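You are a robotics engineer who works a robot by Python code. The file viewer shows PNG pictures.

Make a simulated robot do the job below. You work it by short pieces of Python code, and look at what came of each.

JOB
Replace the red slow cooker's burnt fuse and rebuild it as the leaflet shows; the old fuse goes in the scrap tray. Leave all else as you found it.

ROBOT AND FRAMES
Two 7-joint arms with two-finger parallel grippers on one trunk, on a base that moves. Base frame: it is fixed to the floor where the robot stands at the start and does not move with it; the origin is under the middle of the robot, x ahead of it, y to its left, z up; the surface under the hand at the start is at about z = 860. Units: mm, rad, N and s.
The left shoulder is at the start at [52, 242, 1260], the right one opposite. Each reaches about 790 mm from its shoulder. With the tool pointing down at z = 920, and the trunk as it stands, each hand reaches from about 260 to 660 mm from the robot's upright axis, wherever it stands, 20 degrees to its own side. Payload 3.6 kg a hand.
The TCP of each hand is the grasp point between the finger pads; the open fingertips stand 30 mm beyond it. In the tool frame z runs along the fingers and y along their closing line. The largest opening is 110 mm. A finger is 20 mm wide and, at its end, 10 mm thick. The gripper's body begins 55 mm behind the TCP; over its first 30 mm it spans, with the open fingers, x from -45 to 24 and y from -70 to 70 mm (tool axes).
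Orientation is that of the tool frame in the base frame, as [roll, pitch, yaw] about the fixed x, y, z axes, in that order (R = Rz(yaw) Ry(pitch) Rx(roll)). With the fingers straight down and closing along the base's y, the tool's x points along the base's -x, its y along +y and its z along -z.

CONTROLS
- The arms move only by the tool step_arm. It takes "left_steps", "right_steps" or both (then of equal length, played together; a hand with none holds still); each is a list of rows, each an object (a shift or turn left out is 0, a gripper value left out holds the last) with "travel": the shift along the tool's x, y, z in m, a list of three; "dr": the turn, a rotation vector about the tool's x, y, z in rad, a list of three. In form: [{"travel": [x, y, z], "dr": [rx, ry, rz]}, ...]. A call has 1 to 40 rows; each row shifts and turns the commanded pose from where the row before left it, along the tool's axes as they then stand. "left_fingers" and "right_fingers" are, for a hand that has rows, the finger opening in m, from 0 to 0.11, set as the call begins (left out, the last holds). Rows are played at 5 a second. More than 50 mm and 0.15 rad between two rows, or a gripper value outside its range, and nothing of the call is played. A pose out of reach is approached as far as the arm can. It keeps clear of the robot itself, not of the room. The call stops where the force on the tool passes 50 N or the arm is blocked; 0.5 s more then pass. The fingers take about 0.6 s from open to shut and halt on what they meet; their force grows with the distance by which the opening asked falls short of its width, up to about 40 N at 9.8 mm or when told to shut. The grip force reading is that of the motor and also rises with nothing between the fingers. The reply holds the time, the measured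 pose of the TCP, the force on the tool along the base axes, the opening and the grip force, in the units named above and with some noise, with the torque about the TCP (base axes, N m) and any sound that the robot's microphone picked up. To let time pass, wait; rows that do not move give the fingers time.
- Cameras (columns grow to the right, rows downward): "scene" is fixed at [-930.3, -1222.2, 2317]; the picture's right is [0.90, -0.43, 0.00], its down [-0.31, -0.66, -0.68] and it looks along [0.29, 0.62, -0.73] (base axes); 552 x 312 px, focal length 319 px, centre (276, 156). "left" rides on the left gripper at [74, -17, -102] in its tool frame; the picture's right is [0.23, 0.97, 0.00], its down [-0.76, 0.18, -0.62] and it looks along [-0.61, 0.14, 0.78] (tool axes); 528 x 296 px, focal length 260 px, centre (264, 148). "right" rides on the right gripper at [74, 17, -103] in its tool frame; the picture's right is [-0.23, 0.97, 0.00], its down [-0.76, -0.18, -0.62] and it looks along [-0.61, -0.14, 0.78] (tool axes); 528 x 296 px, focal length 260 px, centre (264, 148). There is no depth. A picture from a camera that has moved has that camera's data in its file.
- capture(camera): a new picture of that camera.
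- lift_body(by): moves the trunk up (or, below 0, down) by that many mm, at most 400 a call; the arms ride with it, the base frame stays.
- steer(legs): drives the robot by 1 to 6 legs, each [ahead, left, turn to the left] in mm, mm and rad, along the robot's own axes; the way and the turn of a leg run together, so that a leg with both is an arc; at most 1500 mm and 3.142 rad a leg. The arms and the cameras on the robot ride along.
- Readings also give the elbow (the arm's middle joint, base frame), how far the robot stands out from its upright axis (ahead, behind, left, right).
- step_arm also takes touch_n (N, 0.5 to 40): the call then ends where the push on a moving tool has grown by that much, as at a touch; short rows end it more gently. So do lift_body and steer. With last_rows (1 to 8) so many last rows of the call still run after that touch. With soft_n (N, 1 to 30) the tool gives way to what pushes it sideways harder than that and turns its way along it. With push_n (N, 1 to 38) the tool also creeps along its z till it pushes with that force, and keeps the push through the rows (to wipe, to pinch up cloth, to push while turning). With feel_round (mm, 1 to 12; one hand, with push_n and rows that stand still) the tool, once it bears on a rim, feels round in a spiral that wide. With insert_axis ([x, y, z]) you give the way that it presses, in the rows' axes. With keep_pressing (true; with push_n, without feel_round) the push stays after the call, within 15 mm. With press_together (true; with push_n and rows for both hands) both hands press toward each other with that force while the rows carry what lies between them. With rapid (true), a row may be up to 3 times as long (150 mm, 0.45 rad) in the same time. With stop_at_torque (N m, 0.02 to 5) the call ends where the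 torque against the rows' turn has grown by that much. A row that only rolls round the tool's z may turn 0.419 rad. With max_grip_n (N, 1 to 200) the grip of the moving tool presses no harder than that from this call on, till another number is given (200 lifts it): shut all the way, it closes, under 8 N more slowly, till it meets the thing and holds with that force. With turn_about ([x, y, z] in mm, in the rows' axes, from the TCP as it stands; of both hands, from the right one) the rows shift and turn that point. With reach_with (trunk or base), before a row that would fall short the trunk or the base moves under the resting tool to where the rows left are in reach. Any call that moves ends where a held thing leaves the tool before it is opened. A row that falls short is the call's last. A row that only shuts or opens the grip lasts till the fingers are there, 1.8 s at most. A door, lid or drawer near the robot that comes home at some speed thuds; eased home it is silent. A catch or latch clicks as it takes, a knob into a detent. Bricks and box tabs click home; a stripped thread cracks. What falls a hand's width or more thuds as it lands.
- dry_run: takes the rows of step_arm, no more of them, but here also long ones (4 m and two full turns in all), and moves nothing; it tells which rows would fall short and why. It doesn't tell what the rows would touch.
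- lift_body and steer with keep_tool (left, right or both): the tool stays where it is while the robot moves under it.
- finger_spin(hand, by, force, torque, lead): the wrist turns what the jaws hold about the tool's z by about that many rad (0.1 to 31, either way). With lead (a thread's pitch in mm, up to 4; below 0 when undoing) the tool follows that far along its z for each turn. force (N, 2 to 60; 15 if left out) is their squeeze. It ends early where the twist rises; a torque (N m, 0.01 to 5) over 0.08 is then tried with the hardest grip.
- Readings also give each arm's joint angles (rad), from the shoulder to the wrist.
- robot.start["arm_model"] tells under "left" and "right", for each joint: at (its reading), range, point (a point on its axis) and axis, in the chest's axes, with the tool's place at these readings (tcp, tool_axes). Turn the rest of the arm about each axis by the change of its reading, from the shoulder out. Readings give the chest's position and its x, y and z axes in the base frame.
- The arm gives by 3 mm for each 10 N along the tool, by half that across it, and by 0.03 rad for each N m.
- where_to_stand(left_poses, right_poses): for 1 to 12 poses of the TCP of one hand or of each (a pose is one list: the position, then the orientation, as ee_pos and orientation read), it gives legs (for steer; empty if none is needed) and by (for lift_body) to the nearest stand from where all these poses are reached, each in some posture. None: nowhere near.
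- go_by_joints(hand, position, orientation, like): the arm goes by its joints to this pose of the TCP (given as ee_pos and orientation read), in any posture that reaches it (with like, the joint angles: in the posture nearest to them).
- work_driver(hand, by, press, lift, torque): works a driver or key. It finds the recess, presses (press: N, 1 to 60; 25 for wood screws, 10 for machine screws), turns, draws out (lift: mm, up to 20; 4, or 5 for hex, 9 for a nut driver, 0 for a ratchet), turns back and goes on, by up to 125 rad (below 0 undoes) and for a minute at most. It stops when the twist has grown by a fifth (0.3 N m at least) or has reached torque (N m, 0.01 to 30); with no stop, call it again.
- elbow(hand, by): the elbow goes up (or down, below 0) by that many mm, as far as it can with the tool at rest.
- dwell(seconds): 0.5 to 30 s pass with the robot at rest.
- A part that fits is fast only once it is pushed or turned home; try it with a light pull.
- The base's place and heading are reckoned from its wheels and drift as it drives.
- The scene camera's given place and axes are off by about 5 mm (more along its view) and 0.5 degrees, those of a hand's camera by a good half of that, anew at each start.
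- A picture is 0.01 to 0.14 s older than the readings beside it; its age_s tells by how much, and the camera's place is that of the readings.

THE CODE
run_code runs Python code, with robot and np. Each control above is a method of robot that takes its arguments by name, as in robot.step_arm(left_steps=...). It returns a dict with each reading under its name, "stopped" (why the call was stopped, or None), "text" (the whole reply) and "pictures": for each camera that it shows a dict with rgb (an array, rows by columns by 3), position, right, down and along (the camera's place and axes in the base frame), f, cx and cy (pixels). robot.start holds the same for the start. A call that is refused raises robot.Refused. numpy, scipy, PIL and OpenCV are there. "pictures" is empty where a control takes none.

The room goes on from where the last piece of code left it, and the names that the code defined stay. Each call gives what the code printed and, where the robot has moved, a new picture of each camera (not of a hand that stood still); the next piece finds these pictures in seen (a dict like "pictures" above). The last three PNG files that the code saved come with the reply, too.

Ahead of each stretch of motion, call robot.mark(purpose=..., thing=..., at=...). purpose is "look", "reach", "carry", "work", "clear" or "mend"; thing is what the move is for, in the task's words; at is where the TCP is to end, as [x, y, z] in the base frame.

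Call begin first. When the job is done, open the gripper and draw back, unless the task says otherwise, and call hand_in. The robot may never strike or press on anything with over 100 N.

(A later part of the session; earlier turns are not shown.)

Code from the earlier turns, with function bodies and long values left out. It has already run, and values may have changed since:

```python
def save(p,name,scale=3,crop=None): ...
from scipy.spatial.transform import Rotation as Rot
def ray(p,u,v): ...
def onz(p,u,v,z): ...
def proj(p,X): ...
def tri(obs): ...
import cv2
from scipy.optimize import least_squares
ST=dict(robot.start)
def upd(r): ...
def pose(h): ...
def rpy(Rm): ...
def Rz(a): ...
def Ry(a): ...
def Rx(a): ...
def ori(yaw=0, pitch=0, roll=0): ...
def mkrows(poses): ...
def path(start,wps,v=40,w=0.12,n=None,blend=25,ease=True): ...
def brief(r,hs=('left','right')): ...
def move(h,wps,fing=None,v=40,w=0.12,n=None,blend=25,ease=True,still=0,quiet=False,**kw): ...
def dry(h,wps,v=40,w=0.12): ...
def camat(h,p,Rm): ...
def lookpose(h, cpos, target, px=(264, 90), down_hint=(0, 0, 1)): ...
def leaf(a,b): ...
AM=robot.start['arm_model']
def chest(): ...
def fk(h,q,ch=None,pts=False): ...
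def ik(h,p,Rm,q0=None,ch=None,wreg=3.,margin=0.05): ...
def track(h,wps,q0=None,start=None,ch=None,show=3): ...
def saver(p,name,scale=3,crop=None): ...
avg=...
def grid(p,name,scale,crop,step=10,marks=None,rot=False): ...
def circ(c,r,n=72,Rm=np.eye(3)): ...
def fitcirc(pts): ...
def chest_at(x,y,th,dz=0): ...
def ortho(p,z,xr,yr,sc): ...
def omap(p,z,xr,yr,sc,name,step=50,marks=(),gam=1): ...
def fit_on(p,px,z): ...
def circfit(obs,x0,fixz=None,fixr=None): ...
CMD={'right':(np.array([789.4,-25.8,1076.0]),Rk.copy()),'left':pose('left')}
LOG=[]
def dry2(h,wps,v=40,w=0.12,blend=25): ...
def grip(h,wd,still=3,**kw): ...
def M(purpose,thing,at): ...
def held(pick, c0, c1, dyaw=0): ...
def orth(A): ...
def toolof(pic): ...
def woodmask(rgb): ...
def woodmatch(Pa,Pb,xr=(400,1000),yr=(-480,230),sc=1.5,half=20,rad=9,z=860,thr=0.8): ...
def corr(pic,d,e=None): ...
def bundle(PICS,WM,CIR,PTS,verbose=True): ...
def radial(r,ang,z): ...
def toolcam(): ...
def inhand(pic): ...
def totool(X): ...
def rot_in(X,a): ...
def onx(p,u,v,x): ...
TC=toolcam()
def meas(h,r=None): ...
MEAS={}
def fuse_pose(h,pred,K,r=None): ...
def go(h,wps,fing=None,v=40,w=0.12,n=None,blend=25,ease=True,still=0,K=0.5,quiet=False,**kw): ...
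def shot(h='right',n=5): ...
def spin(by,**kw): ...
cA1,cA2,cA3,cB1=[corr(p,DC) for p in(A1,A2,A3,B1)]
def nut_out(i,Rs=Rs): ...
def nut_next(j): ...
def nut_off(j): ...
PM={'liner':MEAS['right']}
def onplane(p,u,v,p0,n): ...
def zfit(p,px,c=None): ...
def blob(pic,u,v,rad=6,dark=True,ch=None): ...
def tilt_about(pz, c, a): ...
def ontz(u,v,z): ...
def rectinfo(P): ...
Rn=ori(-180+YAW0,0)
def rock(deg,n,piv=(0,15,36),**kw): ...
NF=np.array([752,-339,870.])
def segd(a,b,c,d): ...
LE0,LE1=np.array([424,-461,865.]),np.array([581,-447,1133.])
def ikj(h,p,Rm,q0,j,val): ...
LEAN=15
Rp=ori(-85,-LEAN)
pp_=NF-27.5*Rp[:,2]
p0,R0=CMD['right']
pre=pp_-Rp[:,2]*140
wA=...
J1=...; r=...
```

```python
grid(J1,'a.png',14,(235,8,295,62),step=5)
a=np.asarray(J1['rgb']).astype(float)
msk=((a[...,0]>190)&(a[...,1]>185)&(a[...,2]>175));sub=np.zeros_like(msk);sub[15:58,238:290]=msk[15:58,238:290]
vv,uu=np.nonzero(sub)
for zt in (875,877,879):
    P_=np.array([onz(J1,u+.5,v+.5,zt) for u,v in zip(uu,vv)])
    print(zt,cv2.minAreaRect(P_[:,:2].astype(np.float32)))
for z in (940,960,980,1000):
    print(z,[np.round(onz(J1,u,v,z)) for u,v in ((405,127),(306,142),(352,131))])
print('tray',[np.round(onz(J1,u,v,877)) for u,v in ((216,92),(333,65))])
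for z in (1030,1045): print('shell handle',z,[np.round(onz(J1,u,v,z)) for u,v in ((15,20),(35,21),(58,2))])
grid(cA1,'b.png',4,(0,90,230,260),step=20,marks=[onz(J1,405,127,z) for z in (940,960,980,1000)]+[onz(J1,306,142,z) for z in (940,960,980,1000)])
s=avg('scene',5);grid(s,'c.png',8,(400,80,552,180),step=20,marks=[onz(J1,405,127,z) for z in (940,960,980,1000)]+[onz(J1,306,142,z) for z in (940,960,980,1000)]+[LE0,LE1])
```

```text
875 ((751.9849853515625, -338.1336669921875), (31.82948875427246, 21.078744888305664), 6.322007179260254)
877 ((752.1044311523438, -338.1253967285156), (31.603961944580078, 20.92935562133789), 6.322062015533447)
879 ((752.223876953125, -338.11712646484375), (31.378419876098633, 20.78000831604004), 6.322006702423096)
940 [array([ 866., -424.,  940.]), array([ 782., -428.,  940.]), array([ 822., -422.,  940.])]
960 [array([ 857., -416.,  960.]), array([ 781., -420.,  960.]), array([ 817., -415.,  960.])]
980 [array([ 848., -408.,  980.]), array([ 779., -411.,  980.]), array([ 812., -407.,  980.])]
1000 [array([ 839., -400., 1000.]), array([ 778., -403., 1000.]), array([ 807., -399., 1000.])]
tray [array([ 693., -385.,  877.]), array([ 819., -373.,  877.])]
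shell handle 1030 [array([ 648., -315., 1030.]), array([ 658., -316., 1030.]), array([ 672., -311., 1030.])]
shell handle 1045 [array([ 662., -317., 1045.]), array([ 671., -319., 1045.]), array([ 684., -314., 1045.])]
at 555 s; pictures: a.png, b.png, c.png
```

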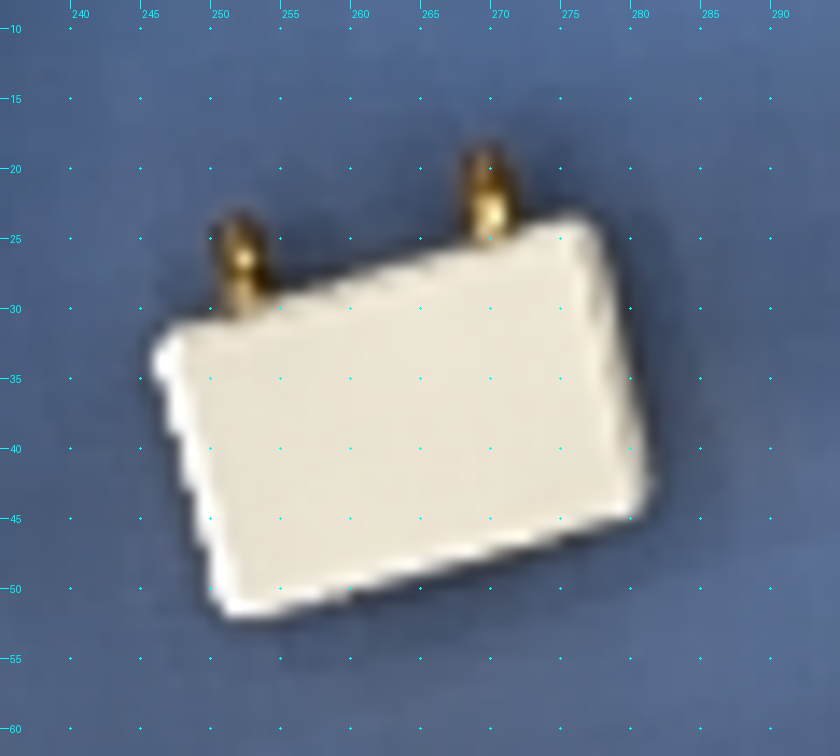

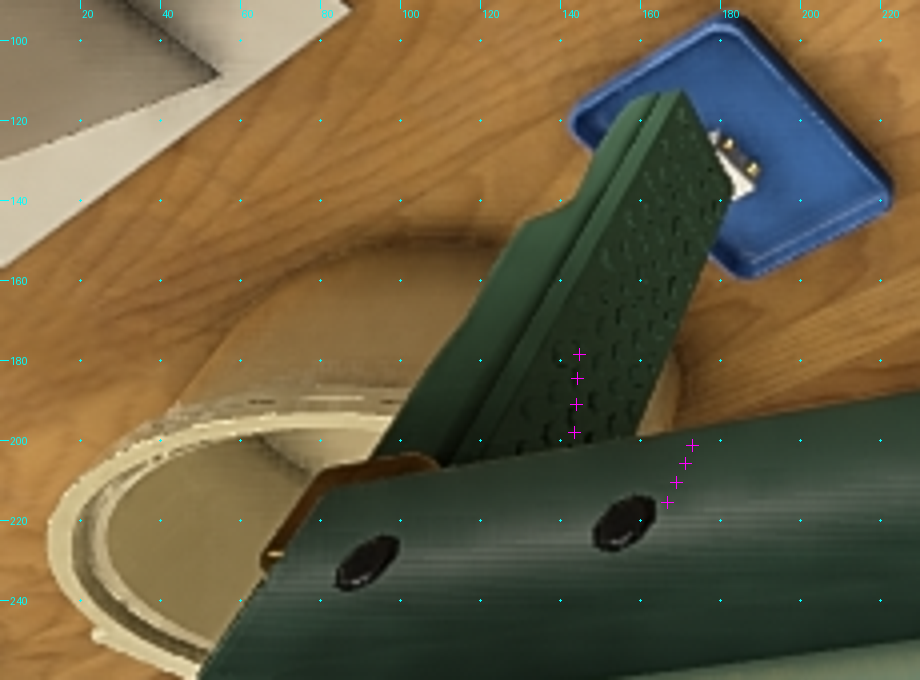

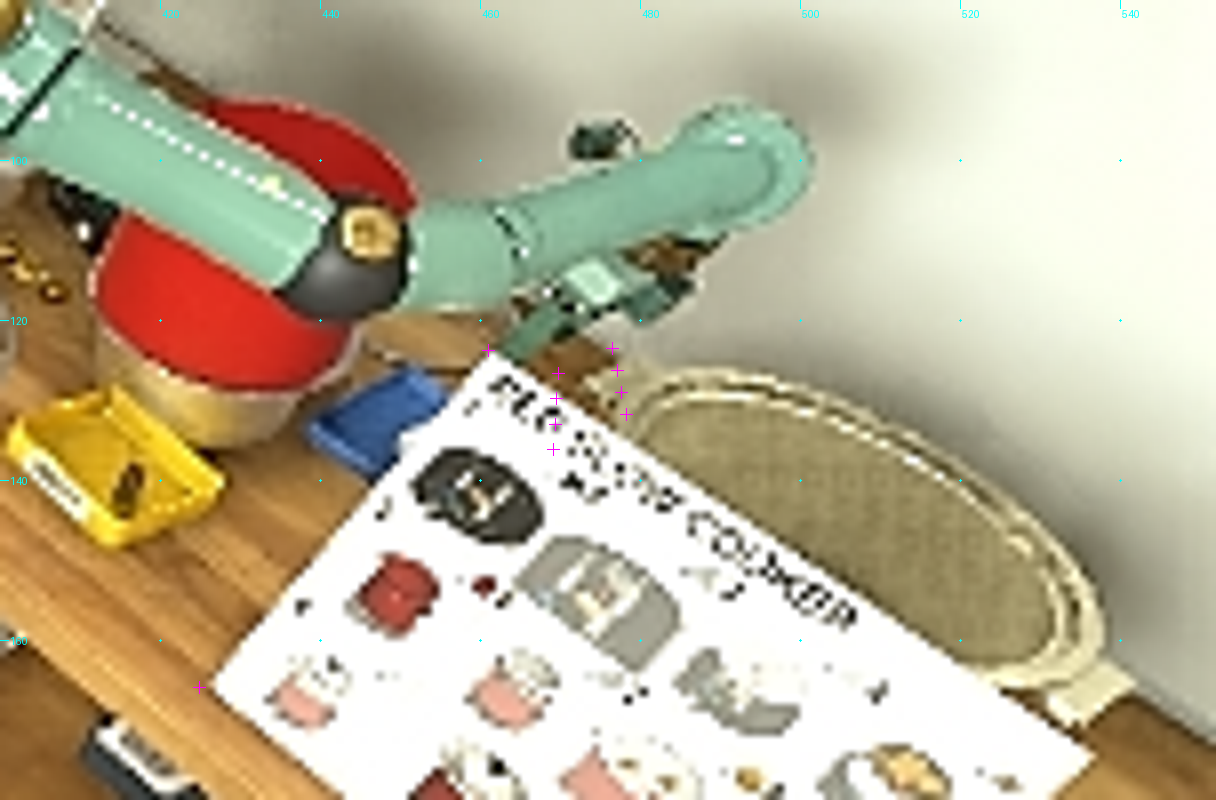

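```python
NF=np.array([752.1,-338.1,870.])
def boxpts(x,y,z,s=6):
    g=[np.linspace(a,b,max(2,int((b-a)/s)+1)) for a,b in (x,y,z)]
    return np.array(np.meshgrid(*g)).reshape(3,-1).T
camp=np.array([TC['position']+a*TC['along']+d*TC['down']+r_*TC['right'] for a in (-22,-11,0,2) for d in np.linspace(-21,21,5) for r_ in np.linspace(-21,21,5)])
tt=np.linspace(0,2*np.pi,24);wr=np.array([[42*np.cos(t),42*np.sin(t),z] for t in tt for z in np.arange(-200,-84,8)])
GP={'body':boxpts((-45,24),(-70,70),(-85,-55)),'cam':camp,'wrist':wr,'fing':boxpts((-10,10),(-40,40),(-55,30))}
from scipy.spatial import cKDTree
def seg(a,b,n=20): return np.linspace(a,b,n)
OB={'shell':np.array([[644.6+98*np.cos(t),-195+98*np.sin(t),z] for t in np.linspace(0,2*np.pi,200) for z in np.arange(930,1073,6)]),
    'flange':np.array([[644.6+106*np.cos(t),-195+106*np.sin(t),938] for t in np.linspace(0,2*np.pi,200)]),
    'shandle':np.vstack([seg([705,-307,z],[662,-321,z]) for z in (1030,1038,1046)]+[seg([705,-307,z],[697,-280,z]) for z in (1030,1046)]),
    'dish':np.vstack([seg([778,-405,z],[841,-402,z]) for z in (985,995)]+[seg([778,-405,z],[778,-440,z]) for z in (985,995)])}
OT={k:cKDTree(v_) for k,v_ in OB.items()}
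def clear(ps):
    res={}
    for p_,R_ in ps:
        for g,P_ in GP.items():
            W=P_@R_.T+p_
            for o,T in OT.items():
                d=T.query(W)[0].min()
                if d<res.get((g,o),(1e9,))[0]: res[(g,o)]=(round(d,1),round(p_[2]))
    return {k:v_ for k,v_ in res.items() if v_[0]<40}
for lean,yw in ((4,-83.7),(4,-86),(3,-86),(2,-88)):
    Rp=ori(yw,-lean);pp_=NF-26.7*Rp[:,2]
    wB=[(np.array([755.5,-358,985.]),ori(yw,-7)),(pp_-Rp[:,2]*48+[1,0,0],Rp),(pp_,Rp)]
    print(lean,yw,pp_,clear(path(CMD['right'],wB,v=5)))
```

```text
4 -83.7 [ 752.3  -339.95  896.63] {('body', 'shell'): (np.float64(39.5), 897), ('body', 'flange'): (np.float64(34.9), 897), ('body', 'shandle'): (np.float64(19.4), 941), ('body', 'dish'): (np.float64(13.1), 946), ('cam', 'shell'): (np.float64(12.6), 899), ('wrist', 'shandle'): (np.float64(22.5), 899), ('wrist', 'dish'): (np.float64(21.9), 912), ('fing', 'dish'): (np.float64(22.8), 1032)}
4 -86 [ 752.23 -339.96  896.63] {('body', 'shell'): (np.float64(36.8), 897), ('body', 'flange'): (np.float64(32.5), 897), ('body', 'shandle'): (np.float64(16.8), 942), ('body', 'dish'): (np.float64(12.2), 946), ('cam', 'shell'): (np.float64(16.2), 899), ('wrist', 'shandle'): (np.float64(21.9), 899), ('wrist', 'dish'): (np.float64(21.5), 912), ('fing', 'dish'): (np.float64(22.8), 1032)}
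3 -86 [ 752.2  -339.49  896.66] {('body', 'shell'): (np.float64(35.4), 897), ('body', 'flange'): (np.float64(31.1), 897), ('body', 'shandle'): (np.float64(14.6), 942), ('body', 'dish'): (np.float64(14.1), 946), ('cam', 'shell'): (np.float64(15.0), 897), ('wrist', 'shandle'): (np.float64(19.9), 899), ('wrist', 'dish'): (np.float64(23.8), 903), ('fing', 'dish'): (np.float64(22.8), 1032)}
2 -88 [ 752.13 -339.03  896.68] {('body', 'shell'): (np.float64(31.8), 897), ('body', 'flange'): (np.float64(27.9), 897), ('body', 'shandle'): (np.float64(10.2), 942), ('body', 'dish'): (np.float64(14.7), 947), ('cam', 'shell'): (np.float64(17.4), 897), ('wrist', 'shandle'): (np.float64(18.2), 899), ('wrist', 'dish'): (np.float64(25.7), 908), ('fing', 'shandle'): (np.float64(39.6), 961), ('fing', 'dish'): (np.float64(22.8), 1032)}
at 555 s; pictures: none, as the robot has not moved
```

```python
LEAN=3.5;yw=-85
Rp=ori(yw,-LEAN);pp_=NF-27*Rp[:,2]
wB=[(np.array([755.5,-358,985.]),ori(yw,-7)),(pp_-Rp[:,2]*48+[1,0,0],Rp),(pp_,Rp)]
CMD['right']=MEAS['right']
ok=dry2('right',wB);print(ok,pp_)
if ok:
    M('reach','new fuse',pp_)
    r=go('right',wB,v=14,w=0.06,blend=10,touch_n=4,still=2)
    print(ST['right_joint angles'],ST.get('right_elbow'))
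    J2=shot('right',5);grid(J2,'b.png',6,(170,50,370,200),step=10,marks=[NF+[0,0,7]])
    s=avg('scene',5);grid(s,'c.png',8,(400,80,552,180),step=20)
```

```text
True [ 752.24 -339.74  896.95]
t 561.3 stopped: None
  right [752.2, -339.1, 896.2] [-3.141, -0.069, 1.66] F [0.1, -1.2, -0.2] M [0.03, 0.04, 0.0] w 45.6 g 0.0
   right joints allow a turn about the tool's z of: [5.236, -1.047]
   meas [ 752.97 -338.86  896.43] off cmd [ 0.72  0.88 -0.52] [-0.04  0.39 -0.05]
[-0.784, 0.777, 1.154, 1.183, -2.552, 1.801, -2.143] [465.1, -352.0, 1119.1]
at 561 s; pictures: scene, right, b.png, c.png
```

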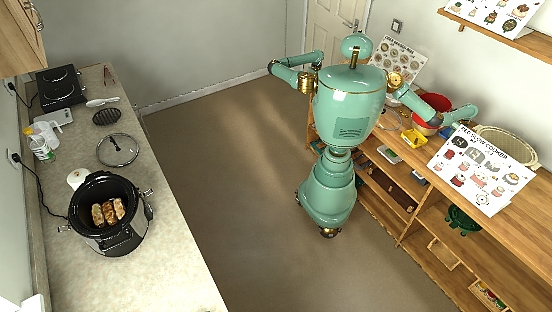

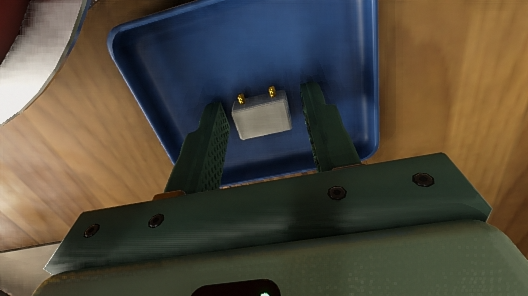

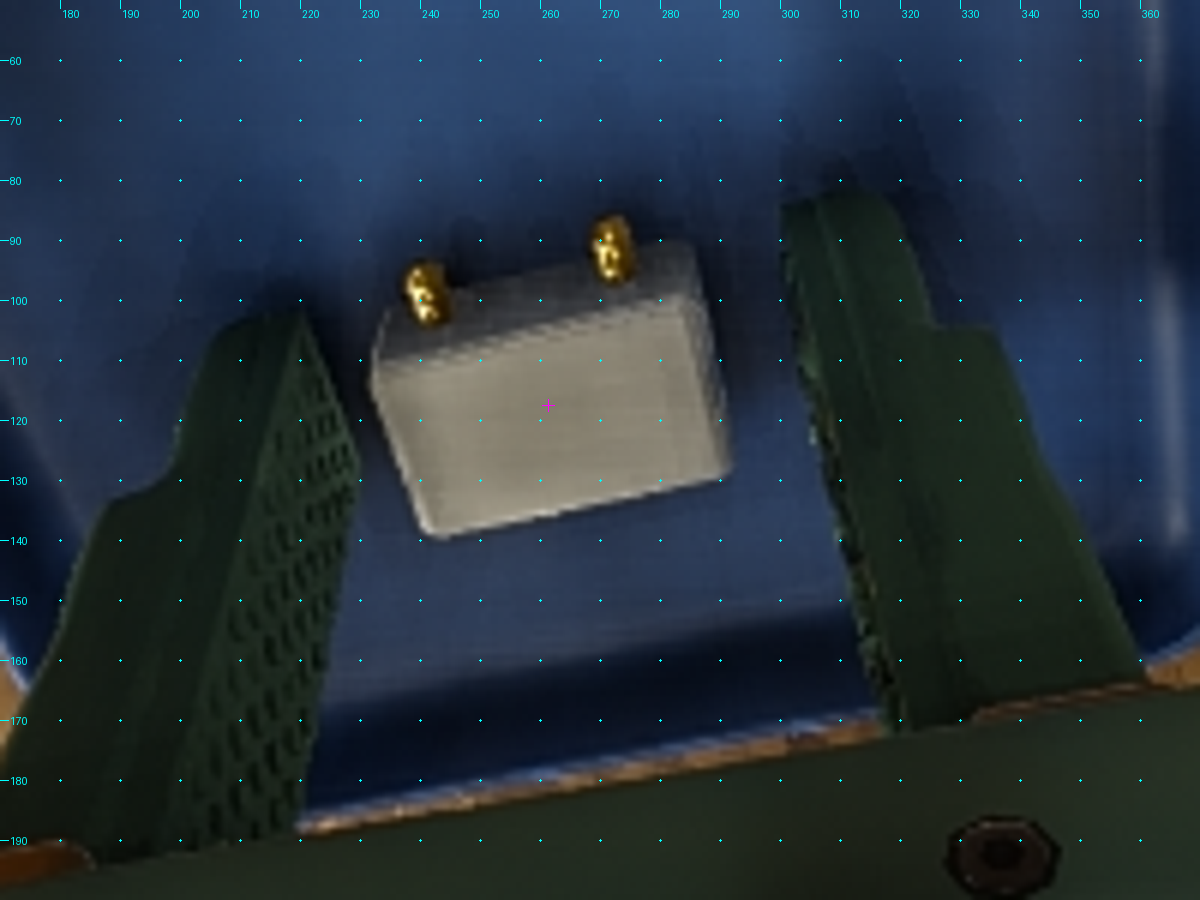

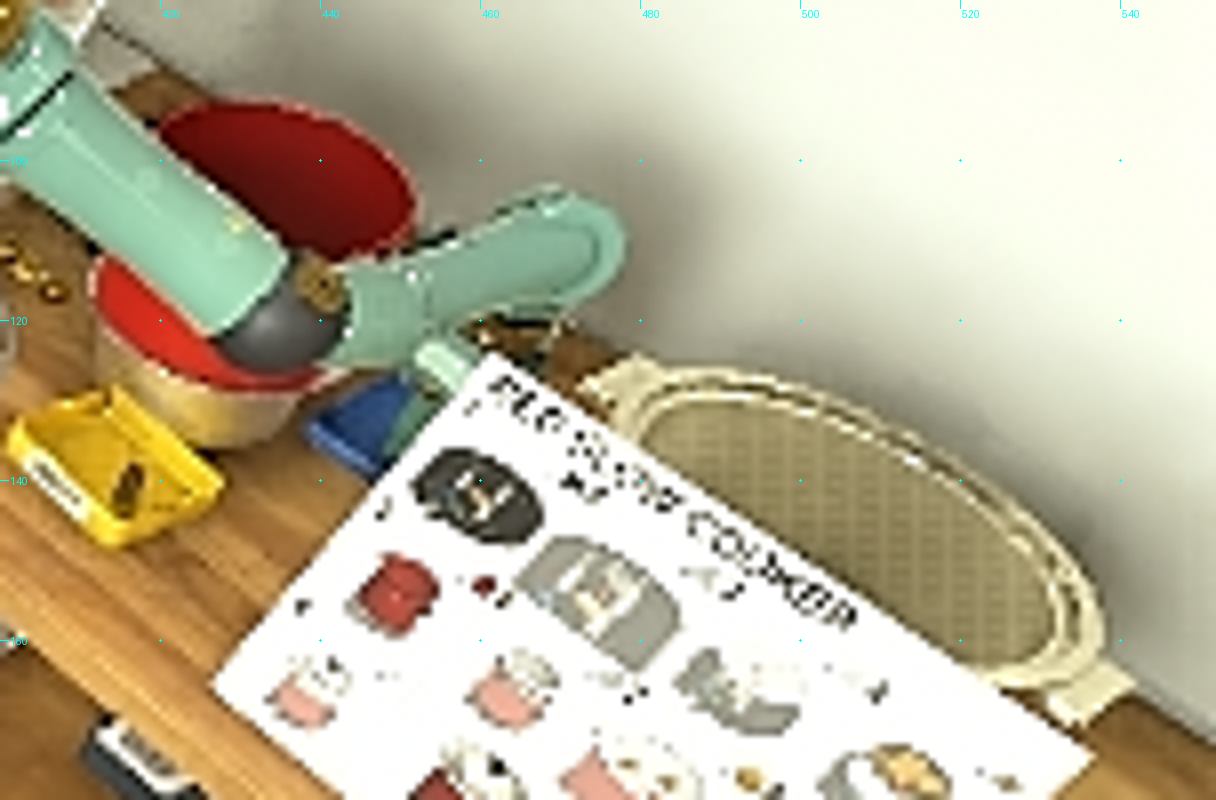

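```python
M('reach','new fuse',MEAS['right'][0])
r=grip('right',0,still=6,max_grip_n=20)
J3=shot('right',5);grid(J3,'b.png',12,(215,70,310,150),step=5)
PM['fuse']=MEAS['right']
pl0,Rl0=CMD['left'];print(ST['left_ee_pos'],ST['left_orientation'])
qr=np.array(ST['right_joint angles']);ql=np.array(ST['left_joint angles'])
def trk(h,start,wps,q):
    worst=0;mg=9;rg=np.array(AM[h]['range']);el=[]
    for p_,R_ in path(start,wps):
        q,e,a=ik(h,p_,R_,q);worst=max(worst,e+300*a);mg=min(mg,np.min(np.minimum(q-rg[:,0],rg[:,1]-q)));el.append(fk(h,q,None,True)[2][3])
    return q,round(worst,1),round(mg,2),el
for yw,F in ((-24.5,(380,200,1110)),(-41,(450,200,1110)),(-41,(420,230,1110)),(-53,(420,200,1110)),(-53,(430,240,1110)),(-65,(400,230,1110))):
    F=np.array(F,float);Ra=ori(yw,-3.5);Rb=ori(yw,-90);d=Rb[:,2]
    pa=F-26.5*Ra[:,2];pb_=F-23*d
    q1,w1,m1,el=trk('right',MEAS['right'],[(np.array([755,-358,1120.]),ori(-85,-3.5)),(np.array([600,-100,1140.]),ori((yw-85)/2,-3.5)),(pa,Ra)],qr)
    q2,w2,m2,el2=trk('right',(pa,Ra),[(pb_,Rb)],q1)
    q3,w3,m3,el3=trk('right',(pb_,Rb),[(np.array([796,-27,1000.]),Rn)],q2)
    Rl=Rz(yw+24.5)@Rl0@Rx(90);pl_=F+26*d
    q4,w4,m4,el4=trk('left',(pl0,Rl0),[(pl_+70*d,Rl),(pl_,Rl)],ql)
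    print(yw,F,'\n  a',q1,w1,m1,el[-1],'\n  b',q2,w2,m2,el2[-1],'\n  c',q3,w3,m3,el3[-1],'\n  L',q4,w4,m4,el4[-1],Rl[:,2]@d)
```

```text
t 563.3 stopped: None
  right [752.9, -338.7, 895.1] [-3.139, -0.062, 1.658] F [1.0, 0.6, -0.5] M [-0.01, 0.02, -0.03] w 31.1 g 18.0
   right joints allow a turn about the tool's z of: [5.236, -1.047]
   meas [ 753.48 -339.17  894.95] off cmd [ 0.87  0.13 -1.74] [ 0.16 -0.16  0.02]
[98.8, 349.1, 1045.4] [-3.141, -0.002, -1.999]
-24.5 [ 380.  200. 1110.] 
  a [-0.85  2.36  1.06  2.19 -1.63  1.48 -0.75] 19.5 0.05 [ 578.5   -16.5  1393.21] 
  b [-1.1   1.97  0.56  1.98  0.09  1.15 -2.71] 0.1 0.05 [ 624.17 -110.02 1289.28] 
  c [-1.1   1.52  0.98  1.4  -2.04  1.63  0.64] 0.1 0.05 [ 602.32 -233.68 1249.6 ] 
  L [ 0.53  0.1  -0.8   1.88  1.64 -0.91  1.03] 0.0 0.36 [-72.23 228.49 988.95] -0.999999646283857
-41 [ 450.  200. 1110.] 
  a [-0.81  2.21  0.97  2.11 -1.68  1.54 -0.71] 19.1 0.05 [ 597.05  -58.21 1378.51] 
  b [-1.1   1.7   0.63  1.98  0.07  1.01 -2.58] 0.1 0.05 [ 617.48 -186.36 1261.5 ] 
  c [-1.1   1.52  0.98  1.4  -2.04  1.63  0.64] 0.1 0.05 [ 602.32 -233.68 1249.6 ] 
  L [ 0.76 -0.18 -0.73  1.31  2.07 -1.28  0.75] 0.0 0.22 [  25.65  240.92 1037.52] -0.9999996462838568
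-41 [ 420.  230. 1110.] 
  a [-0.86  2.35  1.03  2.04 -1.64  1.5  -0.63] 19.1 0.05 [ 581.53  -17.51 1387.68] 
  b [-1.1   1.86  0.58  2.01  0.32  0.92 -2.74] 0.1 0.05 [ 624.   -141.39 1278.19] 
  c [-1.1   1.52  0.98  1.4  -2.04  1.63  0.64] 0.1 0.05 [ 602.32 -233.68 1249.6 ] 
  L [ 0.77 -0.08 -0.71  1.36  2.16 -1.33  0.77] 0.0 0.32 [   1.28  258.8  1035.36] -0.9999996462838568
-53 [ 420.  200. 1110.] 
  a [-0.79  2.28  0.98  2.17 -1.66  1.48 -0.37] 20.3 0.05 [ 588.25  -42.86 1390.4 ] 
  b [-0.92  1.6   0.41  2.23  0.43  0.64 -2.79] 0.3 0.1 [ 609.02 -215.7  1250.74] 
  c [-1.1   1.52  0.98  1.4  -2.04  1.63  0.64] 0.2 0.05 [ 602.32 -233.68 1249.6 ] 
  L [ 0.85 -0.16 -0.74  1.19  2.35 -1.54  0.75] 0.0 0.24 [  28.29  261.88 1055.64] -0.999999646283857
-53 [ 430.  240. 1110.] 
  a [-0.86  2.36  1.01  2.   -1.64  1.49 -0.45] 20.6 0.05 [ 580.    -14.86 1388.83] 
  b [-1.1   1.79  0.58  2.12  0.64  0.71 -2.93] 0.4 0.05 [ 621.84 -162.84 1269.98] 
  c [-1.1   1.52  0.98  1.4  -2.04  1.63  0.64] 0.5 0.05 [ 602.32 -233.68 1249.6 ] 
  L [ 0.96 -0.19 -0.7   0.95  2.45 -1.65  0.68] 0.0 0.21 [  45.98  276.45 1084.87] -0.999999646283857
-65 [ 400.  230. 1110.] 
  a [ 1.29  0.69 -0.9   2.09 -2.81  2.72 -0.75] 20.3 0.05 [ 578.49   31.39 1187.98] 
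  b [-0.04  0.01  0.4   2.37 -2.19  1.55 -1.3 ] 6.6 0.05 [ 319.17 -132.36  948.86] 
  c [ 0.01  1.17  0.37  1.4  -2.79  2.19  0.27] 0.0 0.05 [ 585.03 -220.91 1148.94] 
  L [ 1.04 -0.21 -0.74  0.81  2.69 -1.95  0.74] 0.1 0.05 [  56.61  284.08 1105.2 ] -0.9999996462838572
at 563 s; pictures: scene, right, b.png
```

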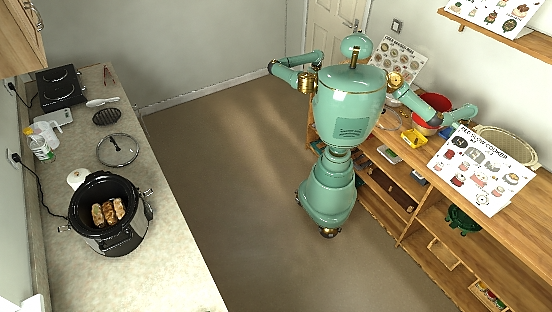

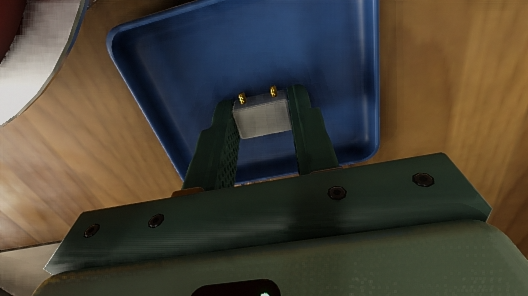

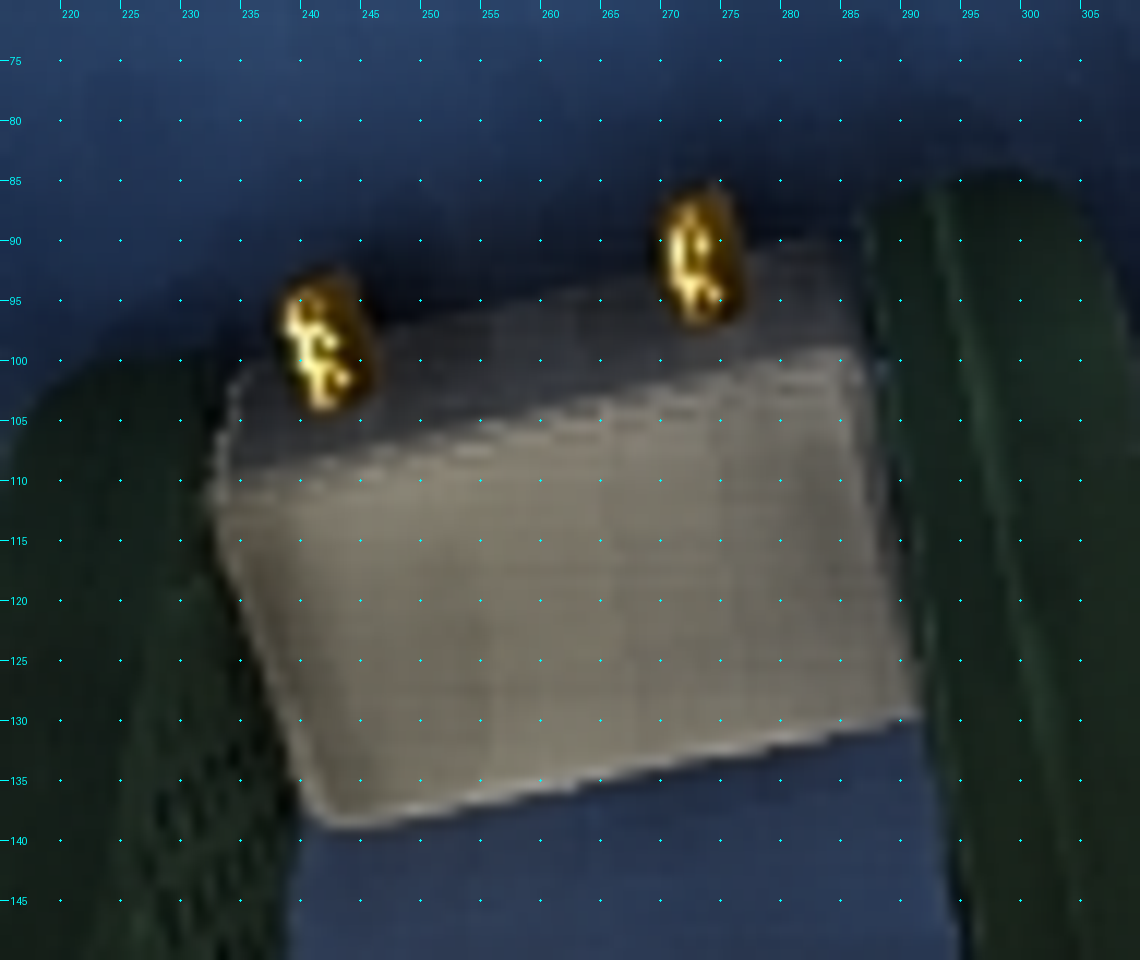

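```python
def fitfuse(px,model,x0,Rbase):
    def f(x):
        R_=Rbase@Rx(x[3]);W=model@R_.T+x[:3]
        return np.array([proj(TC,w)-np.array(u) for w,u in zip(W,px)]).ravel()
    s=least_squares(f,x0);return s.x,np.sqrt(np.mean(s.fun**2))
# fuse axes: e, d(pins), n ; in tool: e=+y, d=+x, n=-z
Rb0=np.array([[0,1,0],[1,0,0],[0,0,-1.]]).T
model=np.array([[-15,10,7],[15,10,7],[15,-10,7],[-15,-10,7],[-15,10,-7],[15,10,-7.]])
px=[(232.3,110.3),(287,98.7),(291.7,130),(241,139.5),(234.5,100.5),(285.5,89.3)]
print(fitfuse(px,model,[0,0,26,0],Rb0))
print('from world',(NF-MEAS['right'][0])@MEAS['right'][1])
p0,R0=MEAS['right']
lift=[(p0+[0,-3,50],R0),(np.array([755.5,-358,985.]),ori(-85,-7)),(np.array([745,-362,1100.]),ori(-85,-10))]
for yw,F in ((-41,(450,200,1100)),(-53,(420,200,1100)),(-30,(420,200,1100)),(-53,(400,200,1060))):
    F=np.array(F,float);Ra=ori(yw,-3.5);Rb=ori(yw,-90);d=Rb[:,2]
    pa=F-26.5*Ra[:,2];pb_=F-23*d
    w_=lift+[(np.array([700,-250,1135.]),ori(-80,-10)),(np.array([600,-40,1135.]),ori((yw-80)/2,-5)),(pa,Ra),(pb_,Rb),(np.array([796,-27,1000.]),Rn)]
    print(yw,F,dry2('right',w_))
    Rl=Rz(yw+24.5)@Rl0@Rx(90);pl_=F+26*d
    print(dry2('left',[(pl_+70*d,Rl),(pl_,Rl)]))
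```

```text
(array([-0.92,  0.08, 22.75, -4.78]), np.float64(0.6410071098752365))
from world [-0.36 -1.22 24.97]
-41 [ 450.  200. 1100.] True
True
-53 [ 420.  200. 1100.] True
True
-30 [ 420.  200. 1100.] True
True
40 rows: right hand would fall short: row 24, 25 (row 24: joint 1, 7 at its end (1 is at the shoulder); short by 2.0 mm and 0.07 rad; another posture of the arm reaches the last pose; with reach_with the robot looks for a place from which the rows are in reach)
-53 [ 400.  200. 1060.] False
True
at 563 s; pictures: scene
```

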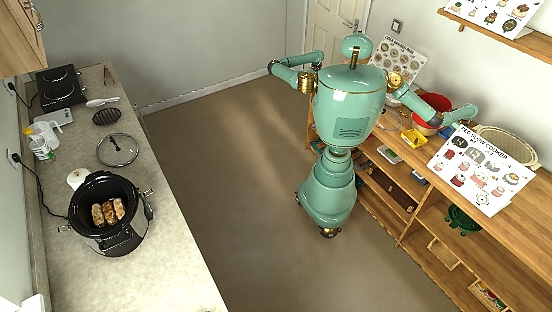

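```python
def go2(wl,wr,fl=None,fr=None,v=40,w=0.12,blend=25,still=0,K=0.5,**kw):
    n=max(len(path(CMD['left'],wl,v,w,blend=blend)),len(path(CMD['right'],wr,v,w,blend=blend)))-1
    pl=path(CMD['left'],wl,v,w,n,blend);pr=path(CMD['right'],wr,v,w,n,blend)
    z=[{'travel':[0,0,0]}]*still
    a={'left_steps':mkrows(pl)+z,'right_steps':mkrows(pr)+z}
    assert len(a['left_steps'])<=40
    if fl is not None:a['left_fingers']=fl/1000
    if fr is not None:a['right_fingers']=fr/1000
    if kw.pop('dry',False):
        return robot.dry_run(left_steps=a['left_steps'],right_steps=a['right_steps'])['text']
    r=upd(robot.step_arm(**a,**kw));bad=bool(r['stopped']) or 'out of reach' in r['text'];brief(r)
    for h,ps in(('left',pl),('right',pr)):
        dp,dr=fuse_pose(h,ps[-1],1 if bad else K,r);print('  ',h,'meas',MEAS[h][0],'off',dp,np.degrees(dr))
    r['bad']=bad;return r
yw=-41;FP=np.array([450,200,1100.]);Ra=ori(yw,-4);Rb=ori(yw,-90);dP=Rb[:,2]
FIN=np.array([-0.7,0,23.8])
pa=FP-Ra@FIN
Rl=Rz(yw+24.5)@Rl0@Rx(90);print(Rl, Rl[:,2]@dP)
# exact left frame: z=-d, y=down
zl=-dP;yl=np.array([0,0,-1.]);Rl=np.array([np.cross(yl,zl),yl,zl]).T;print(Rl)
plg=FP+26*dP
p0,R0=MEAS['right'];CMD['right']=MEAS['right']
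lift=[(p0+[0,-3,50],R0),(np.array([755.5,-358,985.]),ori(-85,-7)),(np.array([745,-362,1100.]),ori(-85,-10))]
print(clear(path(CMD['right'],lift,v=5,blend=10)))
```

```text
[[-0.66 -0.    0.75]
 [-0.75 -0.   -0.66]
 [ 0.   -1.    0.  ]] -0.9999996462838568
[[-0.66  0.    0.75]
 [-0.75  0.   -0.66]
 [-0.   -1.    0.  ]]
{('body', 'shell'): (np.float64(37.2), 895), ('body', 'flange'): (np.float64(32.1), 895), ('body', 'shandle'): (np.float64(14.9), 940), ('body', 'dish'): (np.float64(15.4), 950), ('cam', 'shell'): (np.float64(15.1), 895), ('wrist', 'shandle'): (np.float64(21.7), 930), ('wrist', 'dish'): (np.float64(23.0), 895), ('fing', 'dish'): (np.float64(38.1), 991)}
at 563 s; pictures: none, as the robot has not moved
```

```python
lift[-1]=(np.array([745,-362,1112.]),ori(-85,-10))
M('carry','new fuse',pa)
r=go('right',lift,v=24,blend=10,quiet=True);print(r['right_grip_width'],r['right_contact_force'])
if not r['bad']:
    wr_=[(np.array([700,-250,1140.]),ori(-80,-10)),(np.array([600,-40,1138.]),ori(-61,-5)),(pa,Ra)]
    wl_=[(plg+65*dP,Rl)]
    t=go2(wl_,wr_,dry=True);print(t)
    if 'every row' in t:
        r=go2(wl_,wr_,fl=34,still=3)
        K1=shot('right',4);KL1=avg('left',4);save(K1,'a.png',3);save(KL1,'b.png',3)
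        print(ST['right_joint angles'],ST['right_elbow'],ST['left_joint angles'],ST['left_elbow'])
```

```text
31.1 [-0.2, -0.2, -0.3]
every row is in reach
t 570.6 stopped: None
  left [381.5, 259.7, 1098.9] [-1.575, 0.002, -2.284] F [-0.2, 1.0, 0.0] M [-0.01, -0.01, -0.01] w 34.1 g 0.1
  right [448.3, 199.2, 1126.2] [3.14, -0.072, 2.425] F [-0.3, 0.0, -0.3] M [-0.01, -0.02, 0.0] w 31.1 g 18.3
   left joints allow a turn about the tool's z of: [2.094, -2.793] | right joints allow a turn about the tool's z of: [3.665, -2.269]
   left meas [ 381.5  259.7 1098.9] off [ 0.18 -0.   -1.1 ] [-0.24 -0.14  0.11]
   right meas [ 448.85  198.82 1125.5 ] off [-1.87 -0.55  1.71] [-0.08  0.09  0.04]
[-0.843, 2.201, 0.993, 2.124, -1.709, 1.529, -0.689] [600.3, -56.7, 1372.6] [0.742, -0.035, -0.686, 1.398, 2.183, -1.36, 0.771] [-15.3, 262.0, 1027.6]
at 571 s; pictures: scene, right, left, a.png, b.png
```

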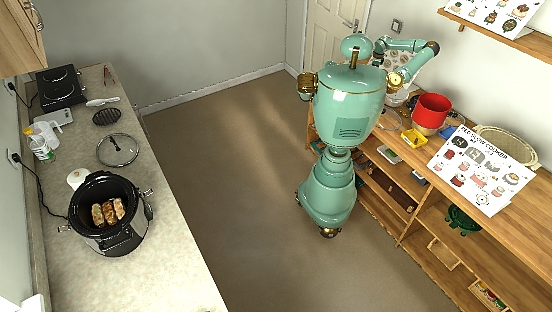

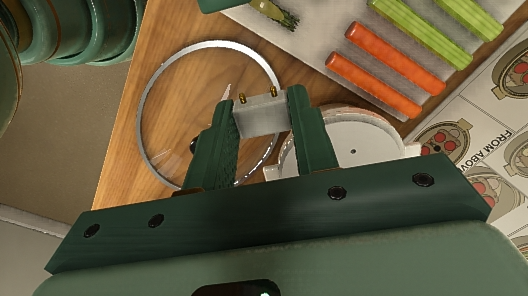

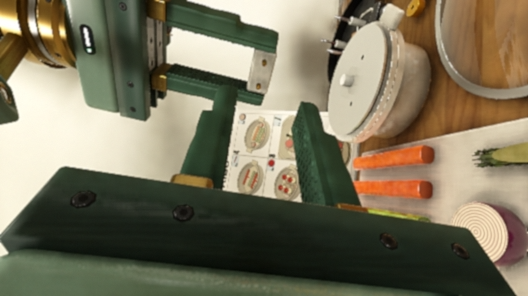

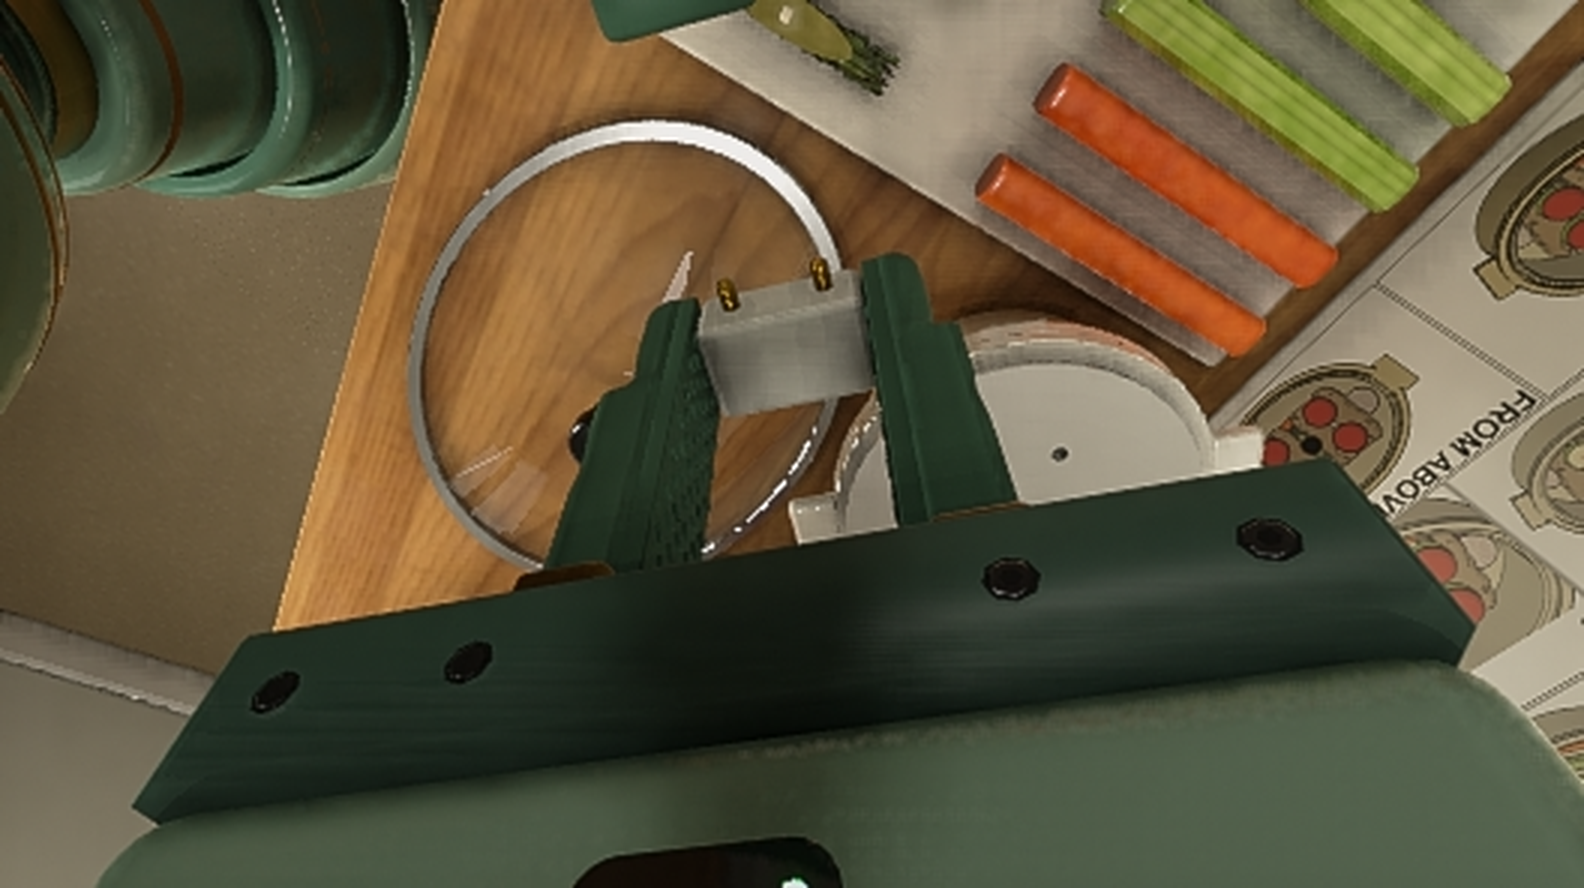

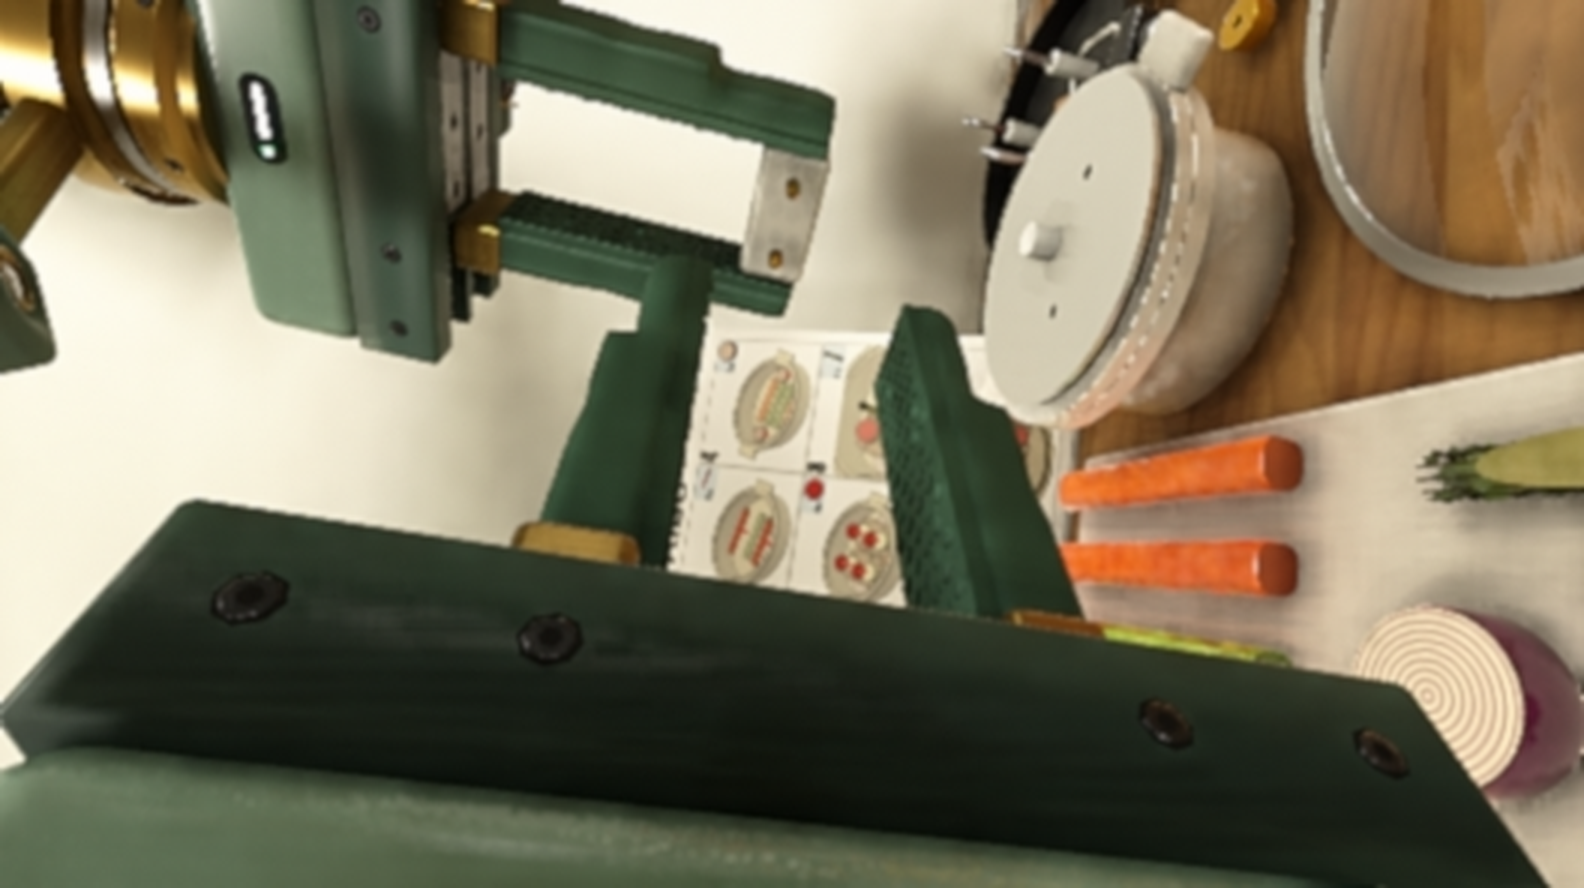

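```python
FIN=np.array([-0.7,0,23.2])
pr_,Rr_=MEAS['right'];FW=pr_+Rr_@FIN;RF=Rr_@Rb0@Rx(-4);print(FW,RF)
mk=[FW+RF@np.array(a,float) for a in ([-15,10,7],[15,10,7],[15,10,-7],[-15,10,-7],[9,15,0],[-9,15,0])]
pl_,Rl_=MEAS['left']
mk+=[pl_+Rl_@np.array([x,y,30.]) for x in(-10,10) for y in(-17,17)]
grid(KL1,'a.png',9,(195,15,325,135),step=10,marks=mk)
print('fuse in left tool',(FW-pl_)@Rl_)
```

```text
[ 448.15  199.48 1102.31] [[ 0.66 -0.75  0.  ]
 [ 0.75  0.66 -0.  ]
 [ 0.    0.    1.  ]]
fuse in left tool [ 1.93 -3.79 89.79]
at 571 s; pictures: a.png
```

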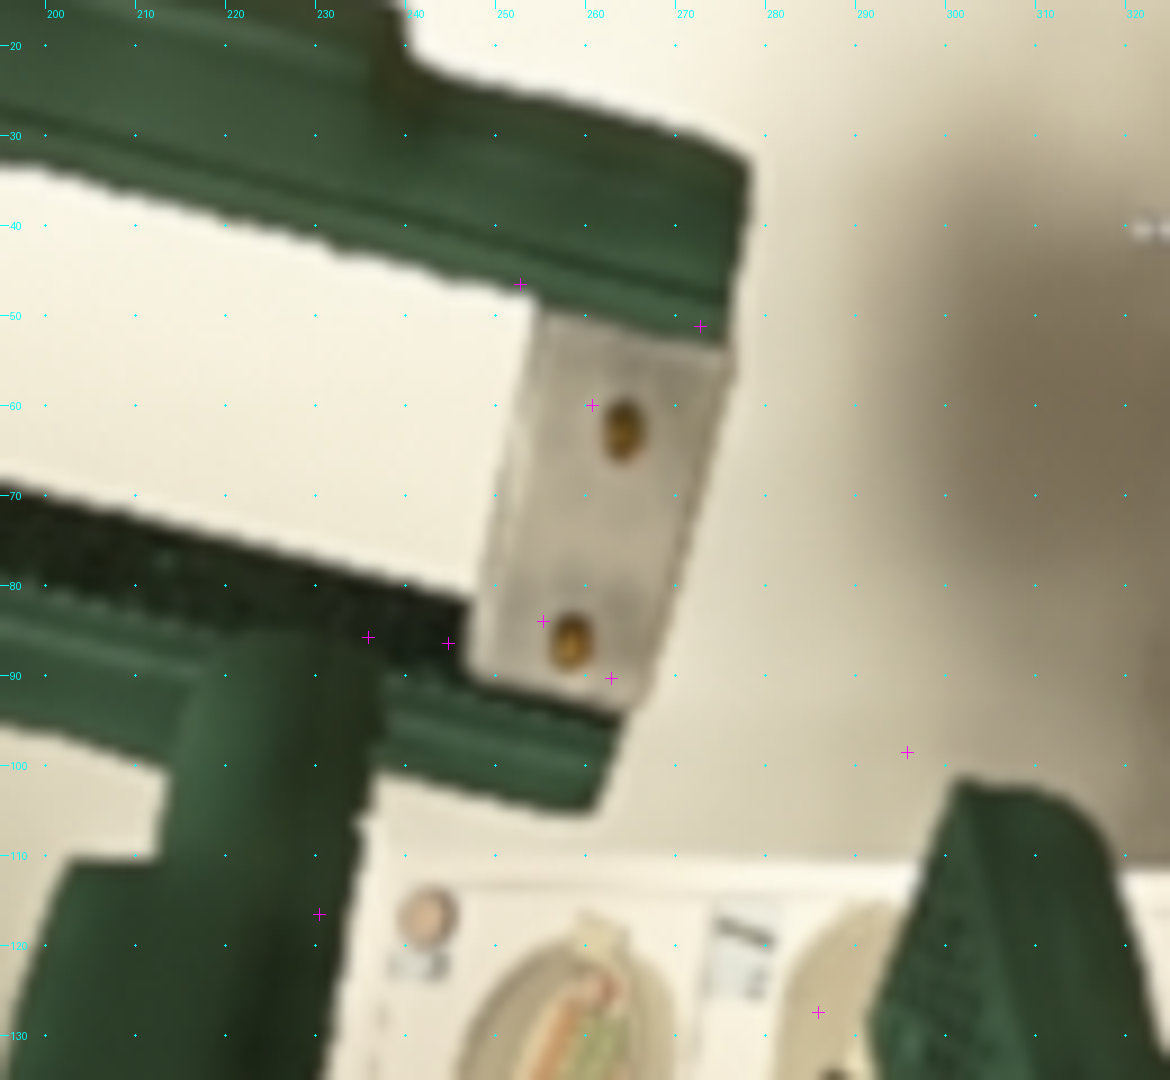

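```python
FW=FW+[0,0,-0.3]
plg=FW+25*dP
CMD['left']=MEAS['left']
M('reach','new fuse (left hand steadies it for the turn)',plg)
r=go('left',[(plg+30*dP,Rl),(plg,Rl)],v=14,blend=10,touch_n=3,still=2)
KL2=avg('left',4);MEAS['right']=meas('right');K2=shot('right',3)
print('fuse in left tool',(MEAS['right'][0]+MEAS['right'][1]@FIN-MEAS['left'][0])@MEAS['left'][1], r['right_contact_force'])
grid(KL2,'a.png',6,(170,40,370,200),step=10);grid(K2,'b.png',6,(170,20,370,180),step=10)
```

```text
t 573.7 stopped: None
  left [429.1, 215.4, 1102.8] [-1.575, 0.002, -2.284] F [-0.5, -0.8, -0.2] M [-0.01, -0.01, 0.01] w 34.1 g 0.0
   left joints allow a turn about the tool's z of: [1.222, -2.793]
   meas [ 429.1  215.4 1102.8] off cmd [-0.18 -0.48  0.79] [-0.24 -0.14  0.11]
fuse in left tool [-0.52  0.38 24.95] [0.9, 0.0, 0.2]
at 574 s; pictures: scene, left, a.png, b.png
```

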